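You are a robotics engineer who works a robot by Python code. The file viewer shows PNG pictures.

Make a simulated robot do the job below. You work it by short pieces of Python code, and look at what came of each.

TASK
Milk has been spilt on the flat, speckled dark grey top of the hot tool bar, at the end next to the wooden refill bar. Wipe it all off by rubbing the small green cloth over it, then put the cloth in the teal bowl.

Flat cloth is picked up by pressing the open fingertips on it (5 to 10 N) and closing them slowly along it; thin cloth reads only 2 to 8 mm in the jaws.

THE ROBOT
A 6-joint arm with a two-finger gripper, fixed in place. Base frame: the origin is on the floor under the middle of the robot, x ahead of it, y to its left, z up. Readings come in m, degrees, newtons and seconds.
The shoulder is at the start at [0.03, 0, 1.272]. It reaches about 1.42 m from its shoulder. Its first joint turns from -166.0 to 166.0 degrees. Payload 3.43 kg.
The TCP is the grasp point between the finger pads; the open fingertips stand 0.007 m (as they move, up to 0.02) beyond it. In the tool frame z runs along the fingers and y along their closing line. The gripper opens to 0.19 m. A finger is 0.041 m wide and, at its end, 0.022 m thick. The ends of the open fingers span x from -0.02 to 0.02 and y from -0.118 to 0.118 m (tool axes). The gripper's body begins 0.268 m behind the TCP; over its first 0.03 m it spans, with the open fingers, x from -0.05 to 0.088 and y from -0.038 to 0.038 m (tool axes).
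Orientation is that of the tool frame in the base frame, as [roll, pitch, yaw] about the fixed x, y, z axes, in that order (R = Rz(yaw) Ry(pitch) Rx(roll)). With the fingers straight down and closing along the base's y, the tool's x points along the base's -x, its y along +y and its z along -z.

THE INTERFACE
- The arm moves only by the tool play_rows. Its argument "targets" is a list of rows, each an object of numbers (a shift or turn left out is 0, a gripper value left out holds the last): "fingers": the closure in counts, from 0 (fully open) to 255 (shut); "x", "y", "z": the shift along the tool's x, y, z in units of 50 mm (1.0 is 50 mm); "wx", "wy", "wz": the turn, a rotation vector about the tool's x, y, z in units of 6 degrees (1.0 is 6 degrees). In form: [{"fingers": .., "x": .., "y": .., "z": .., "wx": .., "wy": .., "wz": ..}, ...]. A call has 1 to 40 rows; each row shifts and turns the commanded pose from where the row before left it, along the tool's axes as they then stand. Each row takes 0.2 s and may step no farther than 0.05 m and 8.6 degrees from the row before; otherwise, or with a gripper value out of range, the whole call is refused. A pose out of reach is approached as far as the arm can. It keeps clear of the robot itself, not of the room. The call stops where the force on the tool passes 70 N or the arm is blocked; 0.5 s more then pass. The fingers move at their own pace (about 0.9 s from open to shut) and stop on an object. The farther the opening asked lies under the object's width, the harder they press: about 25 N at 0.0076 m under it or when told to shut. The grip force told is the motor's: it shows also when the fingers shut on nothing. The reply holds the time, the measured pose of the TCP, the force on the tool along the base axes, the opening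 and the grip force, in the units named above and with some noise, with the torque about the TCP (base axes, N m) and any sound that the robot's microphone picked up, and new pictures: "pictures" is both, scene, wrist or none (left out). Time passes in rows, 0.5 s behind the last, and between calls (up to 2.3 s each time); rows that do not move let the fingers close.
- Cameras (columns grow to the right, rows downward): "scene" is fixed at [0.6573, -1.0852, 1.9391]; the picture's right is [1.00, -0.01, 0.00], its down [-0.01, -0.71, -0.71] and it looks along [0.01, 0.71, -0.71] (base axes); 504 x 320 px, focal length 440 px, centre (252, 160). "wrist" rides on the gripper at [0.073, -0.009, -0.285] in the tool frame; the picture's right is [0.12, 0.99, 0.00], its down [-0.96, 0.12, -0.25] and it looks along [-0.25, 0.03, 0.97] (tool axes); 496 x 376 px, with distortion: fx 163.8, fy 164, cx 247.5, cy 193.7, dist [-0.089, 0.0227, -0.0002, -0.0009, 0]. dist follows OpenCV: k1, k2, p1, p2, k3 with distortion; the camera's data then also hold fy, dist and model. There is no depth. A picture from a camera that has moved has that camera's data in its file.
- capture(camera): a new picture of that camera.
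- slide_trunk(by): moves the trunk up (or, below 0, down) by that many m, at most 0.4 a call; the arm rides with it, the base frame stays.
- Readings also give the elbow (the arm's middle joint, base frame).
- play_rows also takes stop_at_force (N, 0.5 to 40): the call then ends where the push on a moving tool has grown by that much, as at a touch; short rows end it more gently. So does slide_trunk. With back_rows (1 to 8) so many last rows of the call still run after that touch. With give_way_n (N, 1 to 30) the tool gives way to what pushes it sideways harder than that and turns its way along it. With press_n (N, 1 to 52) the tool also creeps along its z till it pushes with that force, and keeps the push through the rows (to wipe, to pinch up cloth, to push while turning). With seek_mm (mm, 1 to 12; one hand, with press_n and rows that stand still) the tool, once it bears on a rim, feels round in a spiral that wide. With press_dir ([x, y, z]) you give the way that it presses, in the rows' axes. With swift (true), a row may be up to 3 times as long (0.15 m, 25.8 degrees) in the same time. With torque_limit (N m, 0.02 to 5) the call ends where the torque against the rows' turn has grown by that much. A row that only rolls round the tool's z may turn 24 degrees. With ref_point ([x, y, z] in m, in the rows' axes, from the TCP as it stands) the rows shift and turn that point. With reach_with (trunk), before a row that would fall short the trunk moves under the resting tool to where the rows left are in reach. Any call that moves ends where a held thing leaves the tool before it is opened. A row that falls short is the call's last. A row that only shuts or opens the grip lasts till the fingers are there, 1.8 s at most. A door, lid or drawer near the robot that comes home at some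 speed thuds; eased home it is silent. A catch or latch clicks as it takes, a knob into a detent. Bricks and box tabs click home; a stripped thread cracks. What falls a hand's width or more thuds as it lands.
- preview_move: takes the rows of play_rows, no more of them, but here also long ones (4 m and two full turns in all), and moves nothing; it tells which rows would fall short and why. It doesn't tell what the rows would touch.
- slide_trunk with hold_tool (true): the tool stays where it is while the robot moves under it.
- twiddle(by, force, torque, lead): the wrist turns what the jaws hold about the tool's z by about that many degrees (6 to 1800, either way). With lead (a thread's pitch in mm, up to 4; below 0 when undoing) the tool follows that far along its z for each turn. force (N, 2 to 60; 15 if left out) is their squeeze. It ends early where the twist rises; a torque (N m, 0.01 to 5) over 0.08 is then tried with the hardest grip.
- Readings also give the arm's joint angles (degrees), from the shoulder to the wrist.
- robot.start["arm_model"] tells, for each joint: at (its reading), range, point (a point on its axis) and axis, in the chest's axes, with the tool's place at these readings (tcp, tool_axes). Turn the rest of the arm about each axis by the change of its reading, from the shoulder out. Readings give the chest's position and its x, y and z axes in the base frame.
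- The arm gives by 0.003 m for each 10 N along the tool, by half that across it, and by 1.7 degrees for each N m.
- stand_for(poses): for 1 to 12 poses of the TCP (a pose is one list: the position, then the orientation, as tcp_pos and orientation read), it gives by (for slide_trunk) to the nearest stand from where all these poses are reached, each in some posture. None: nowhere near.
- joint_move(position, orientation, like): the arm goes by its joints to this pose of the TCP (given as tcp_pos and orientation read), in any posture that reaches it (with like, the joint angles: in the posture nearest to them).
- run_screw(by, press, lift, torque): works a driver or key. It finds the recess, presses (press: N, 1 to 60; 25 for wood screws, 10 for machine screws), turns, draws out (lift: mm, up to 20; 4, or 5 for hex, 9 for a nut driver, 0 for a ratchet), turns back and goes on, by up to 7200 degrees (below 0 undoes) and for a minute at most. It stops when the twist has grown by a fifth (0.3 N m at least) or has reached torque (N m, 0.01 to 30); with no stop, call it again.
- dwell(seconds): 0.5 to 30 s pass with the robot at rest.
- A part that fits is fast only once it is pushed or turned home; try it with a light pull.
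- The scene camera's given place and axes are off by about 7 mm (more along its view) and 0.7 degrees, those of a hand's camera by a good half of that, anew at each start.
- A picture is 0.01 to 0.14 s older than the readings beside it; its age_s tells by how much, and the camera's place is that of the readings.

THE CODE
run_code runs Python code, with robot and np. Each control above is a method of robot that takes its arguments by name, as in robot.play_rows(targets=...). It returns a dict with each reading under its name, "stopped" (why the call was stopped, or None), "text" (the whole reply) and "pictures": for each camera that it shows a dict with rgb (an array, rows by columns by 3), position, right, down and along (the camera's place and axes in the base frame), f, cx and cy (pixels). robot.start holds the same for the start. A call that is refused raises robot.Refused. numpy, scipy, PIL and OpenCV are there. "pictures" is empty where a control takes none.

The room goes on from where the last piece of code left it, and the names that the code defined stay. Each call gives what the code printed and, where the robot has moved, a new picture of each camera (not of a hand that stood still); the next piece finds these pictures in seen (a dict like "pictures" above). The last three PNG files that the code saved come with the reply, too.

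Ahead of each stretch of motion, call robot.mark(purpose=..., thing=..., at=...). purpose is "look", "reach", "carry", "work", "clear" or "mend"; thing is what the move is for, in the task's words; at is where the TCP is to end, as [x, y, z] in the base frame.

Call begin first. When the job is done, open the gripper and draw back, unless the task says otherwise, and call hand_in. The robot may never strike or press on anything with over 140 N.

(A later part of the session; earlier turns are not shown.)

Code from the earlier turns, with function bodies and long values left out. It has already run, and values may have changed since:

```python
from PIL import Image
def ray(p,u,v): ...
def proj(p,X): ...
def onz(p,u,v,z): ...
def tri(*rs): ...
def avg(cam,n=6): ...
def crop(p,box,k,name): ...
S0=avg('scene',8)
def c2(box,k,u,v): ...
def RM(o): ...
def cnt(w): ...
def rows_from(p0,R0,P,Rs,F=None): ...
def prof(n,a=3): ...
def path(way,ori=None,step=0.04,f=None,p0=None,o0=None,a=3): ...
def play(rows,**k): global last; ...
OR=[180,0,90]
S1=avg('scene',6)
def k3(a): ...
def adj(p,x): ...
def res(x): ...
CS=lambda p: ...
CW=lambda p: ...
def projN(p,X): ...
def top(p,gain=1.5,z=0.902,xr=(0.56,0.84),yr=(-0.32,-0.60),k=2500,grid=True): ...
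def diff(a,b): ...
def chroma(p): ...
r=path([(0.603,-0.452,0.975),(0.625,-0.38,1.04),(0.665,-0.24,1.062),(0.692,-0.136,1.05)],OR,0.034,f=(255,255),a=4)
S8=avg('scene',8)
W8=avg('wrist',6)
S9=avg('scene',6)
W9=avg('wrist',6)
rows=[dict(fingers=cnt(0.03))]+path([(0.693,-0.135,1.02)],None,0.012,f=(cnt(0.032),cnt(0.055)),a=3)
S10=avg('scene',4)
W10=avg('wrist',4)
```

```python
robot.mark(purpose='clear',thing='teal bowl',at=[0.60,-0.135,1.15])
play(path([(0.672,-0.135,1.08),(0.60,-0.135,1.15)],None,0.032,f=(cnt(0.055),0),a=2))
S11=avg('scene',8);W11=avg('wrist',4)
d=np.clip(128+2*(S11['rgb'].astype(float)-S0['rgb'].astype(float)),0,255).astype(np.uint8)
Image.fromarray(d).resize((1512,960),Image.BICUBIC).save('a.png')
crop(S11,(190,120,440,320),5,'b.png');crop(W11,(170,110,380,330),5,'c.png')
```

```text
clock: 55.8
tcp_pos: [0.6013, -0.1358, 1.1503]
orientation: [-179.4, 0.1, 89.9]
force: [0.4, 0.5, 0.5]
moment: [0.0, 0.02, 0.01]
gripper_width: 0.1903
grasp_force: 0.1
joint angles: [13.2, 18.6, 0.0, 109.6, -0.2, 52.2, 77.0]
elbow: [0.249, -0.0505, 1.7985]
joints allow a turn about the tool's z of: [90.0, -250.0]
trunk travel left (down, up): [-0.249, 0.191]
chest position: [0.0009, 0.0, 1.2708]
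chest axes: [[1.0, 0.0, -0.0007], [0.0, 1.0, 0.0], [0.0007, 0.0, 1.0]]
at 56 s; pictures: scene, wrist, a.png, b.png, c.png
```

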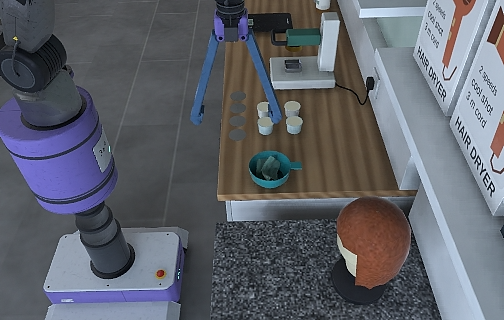

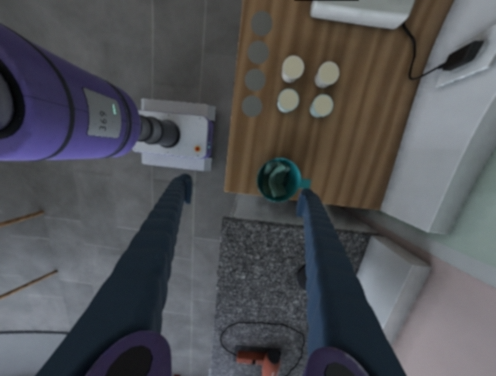

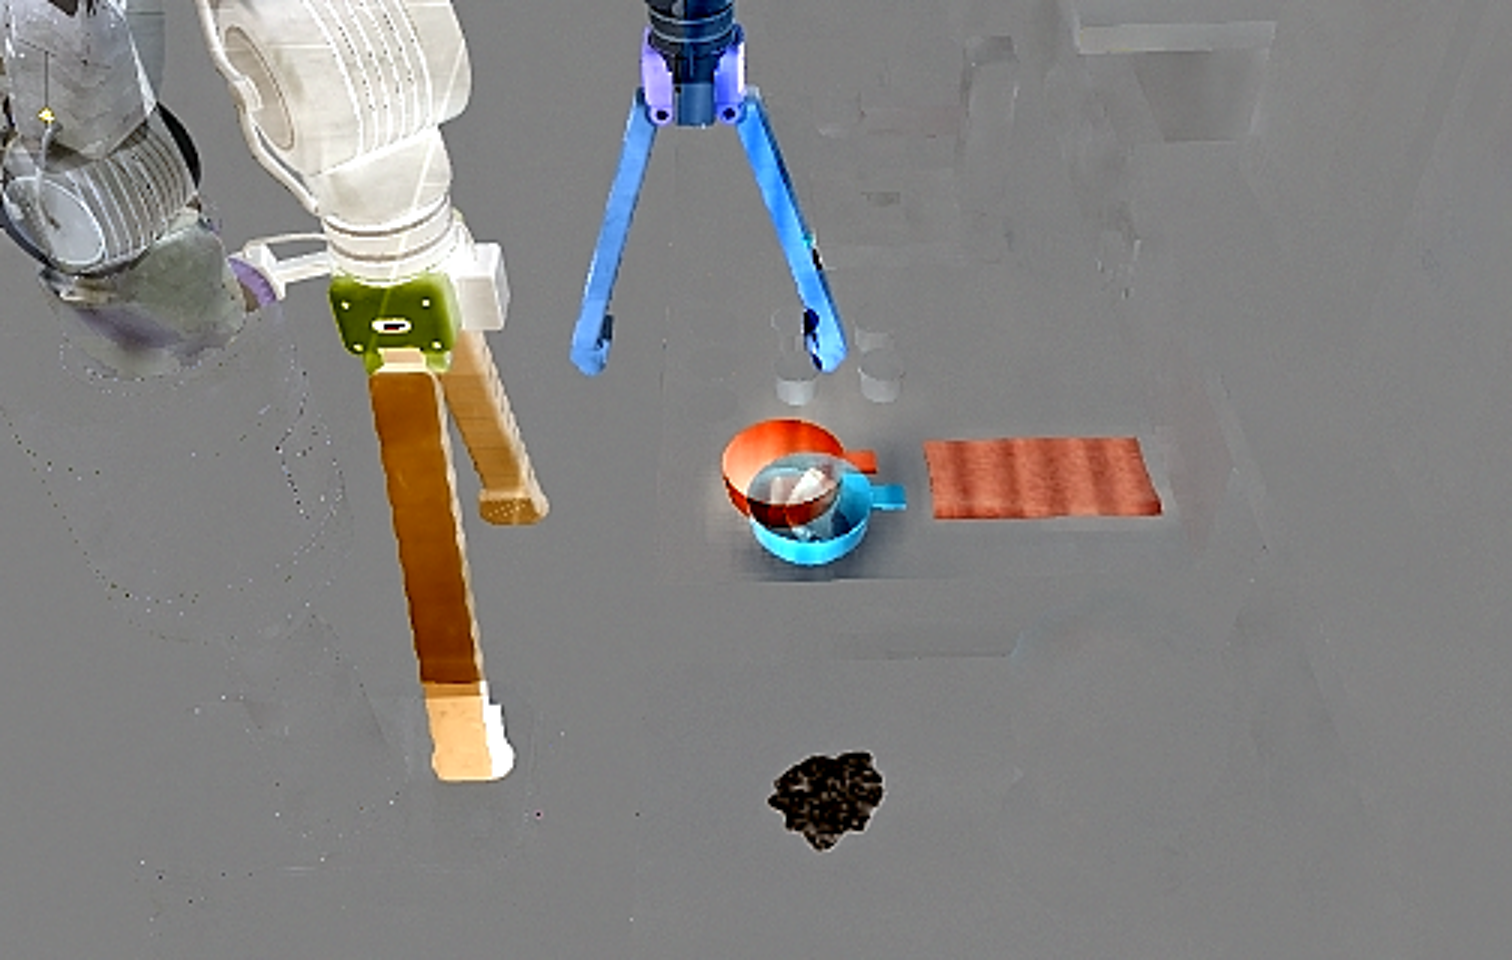

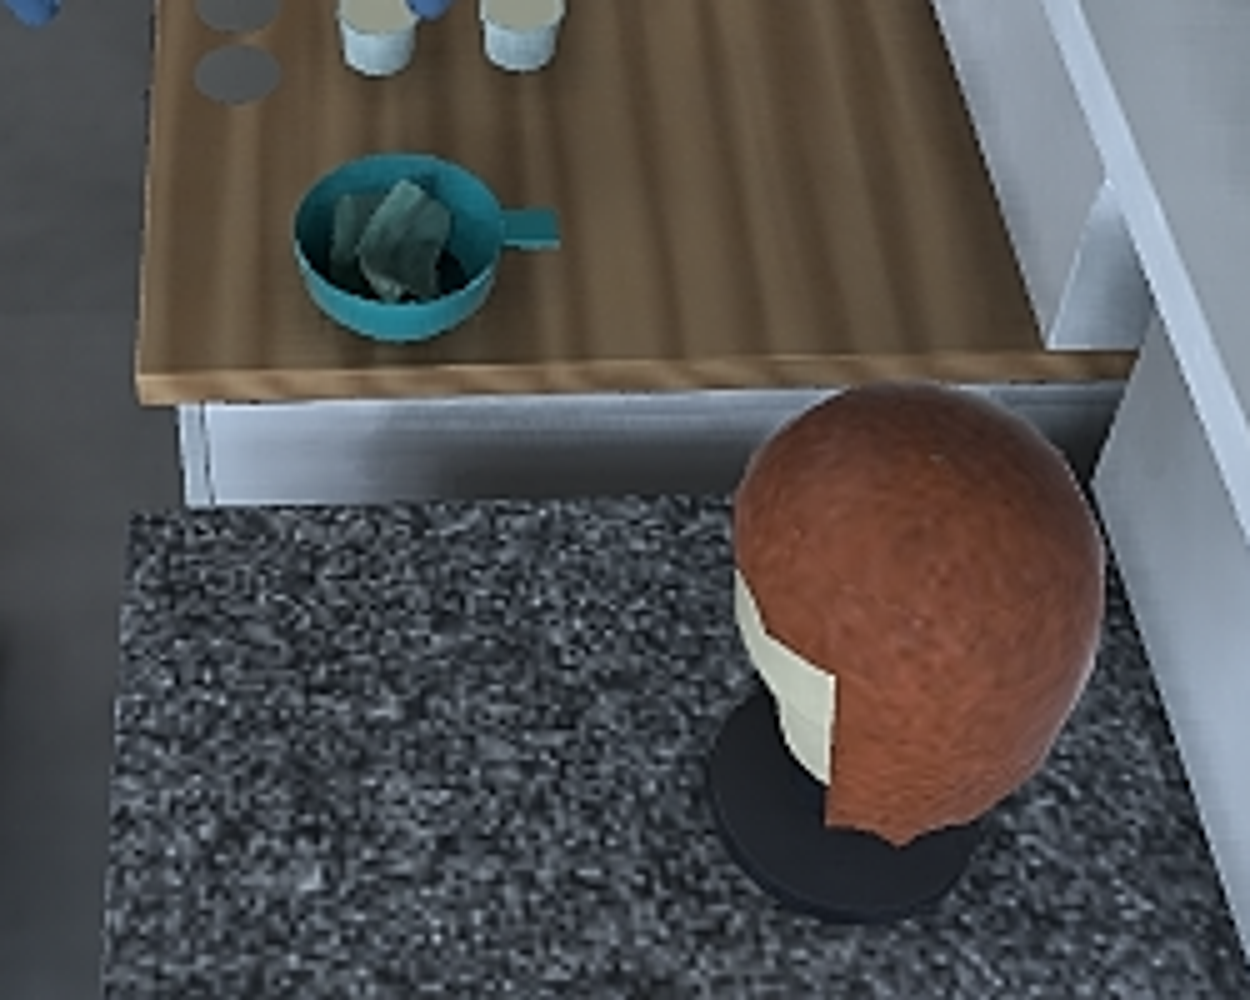

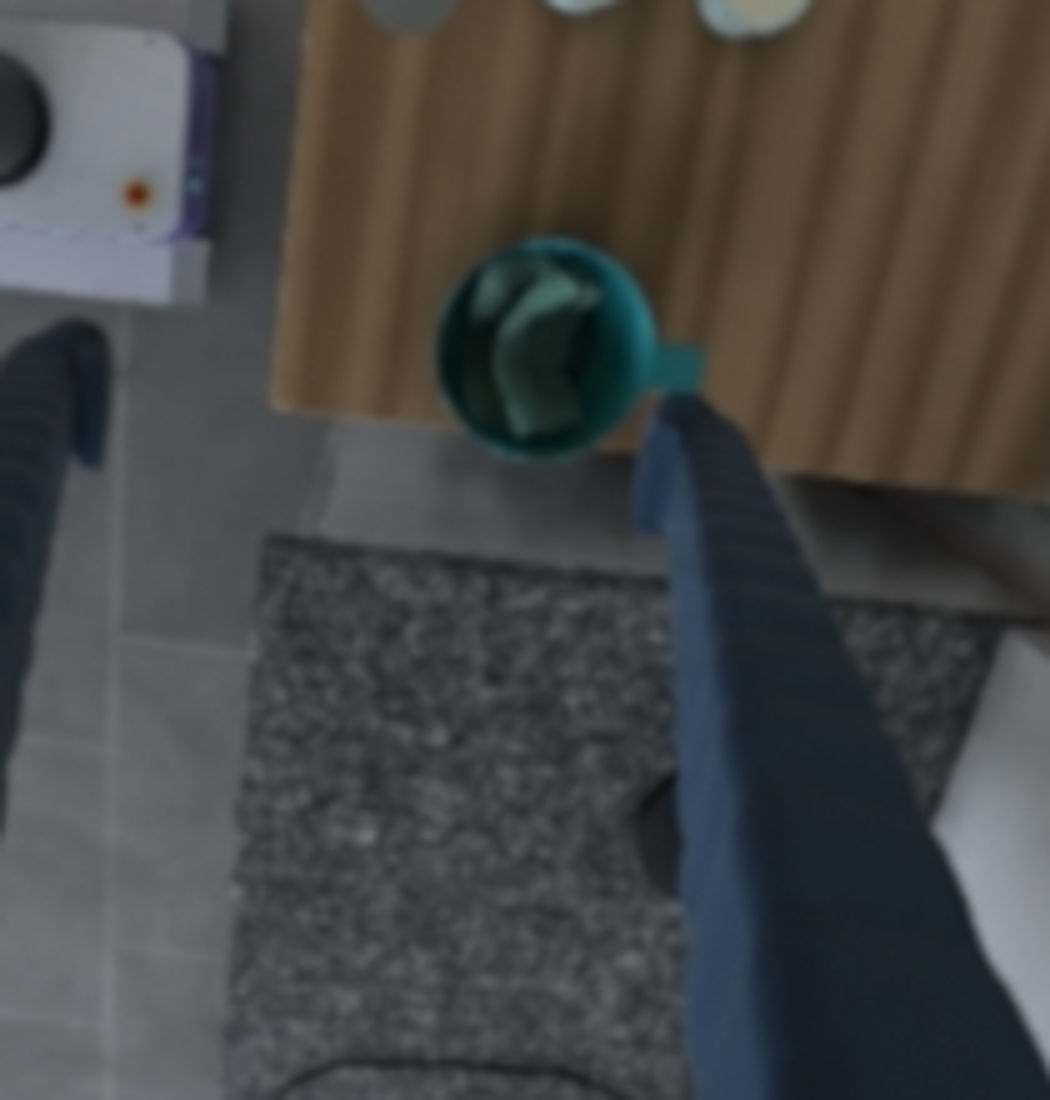

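Request:
hand_in()

```text
Handed in.
```

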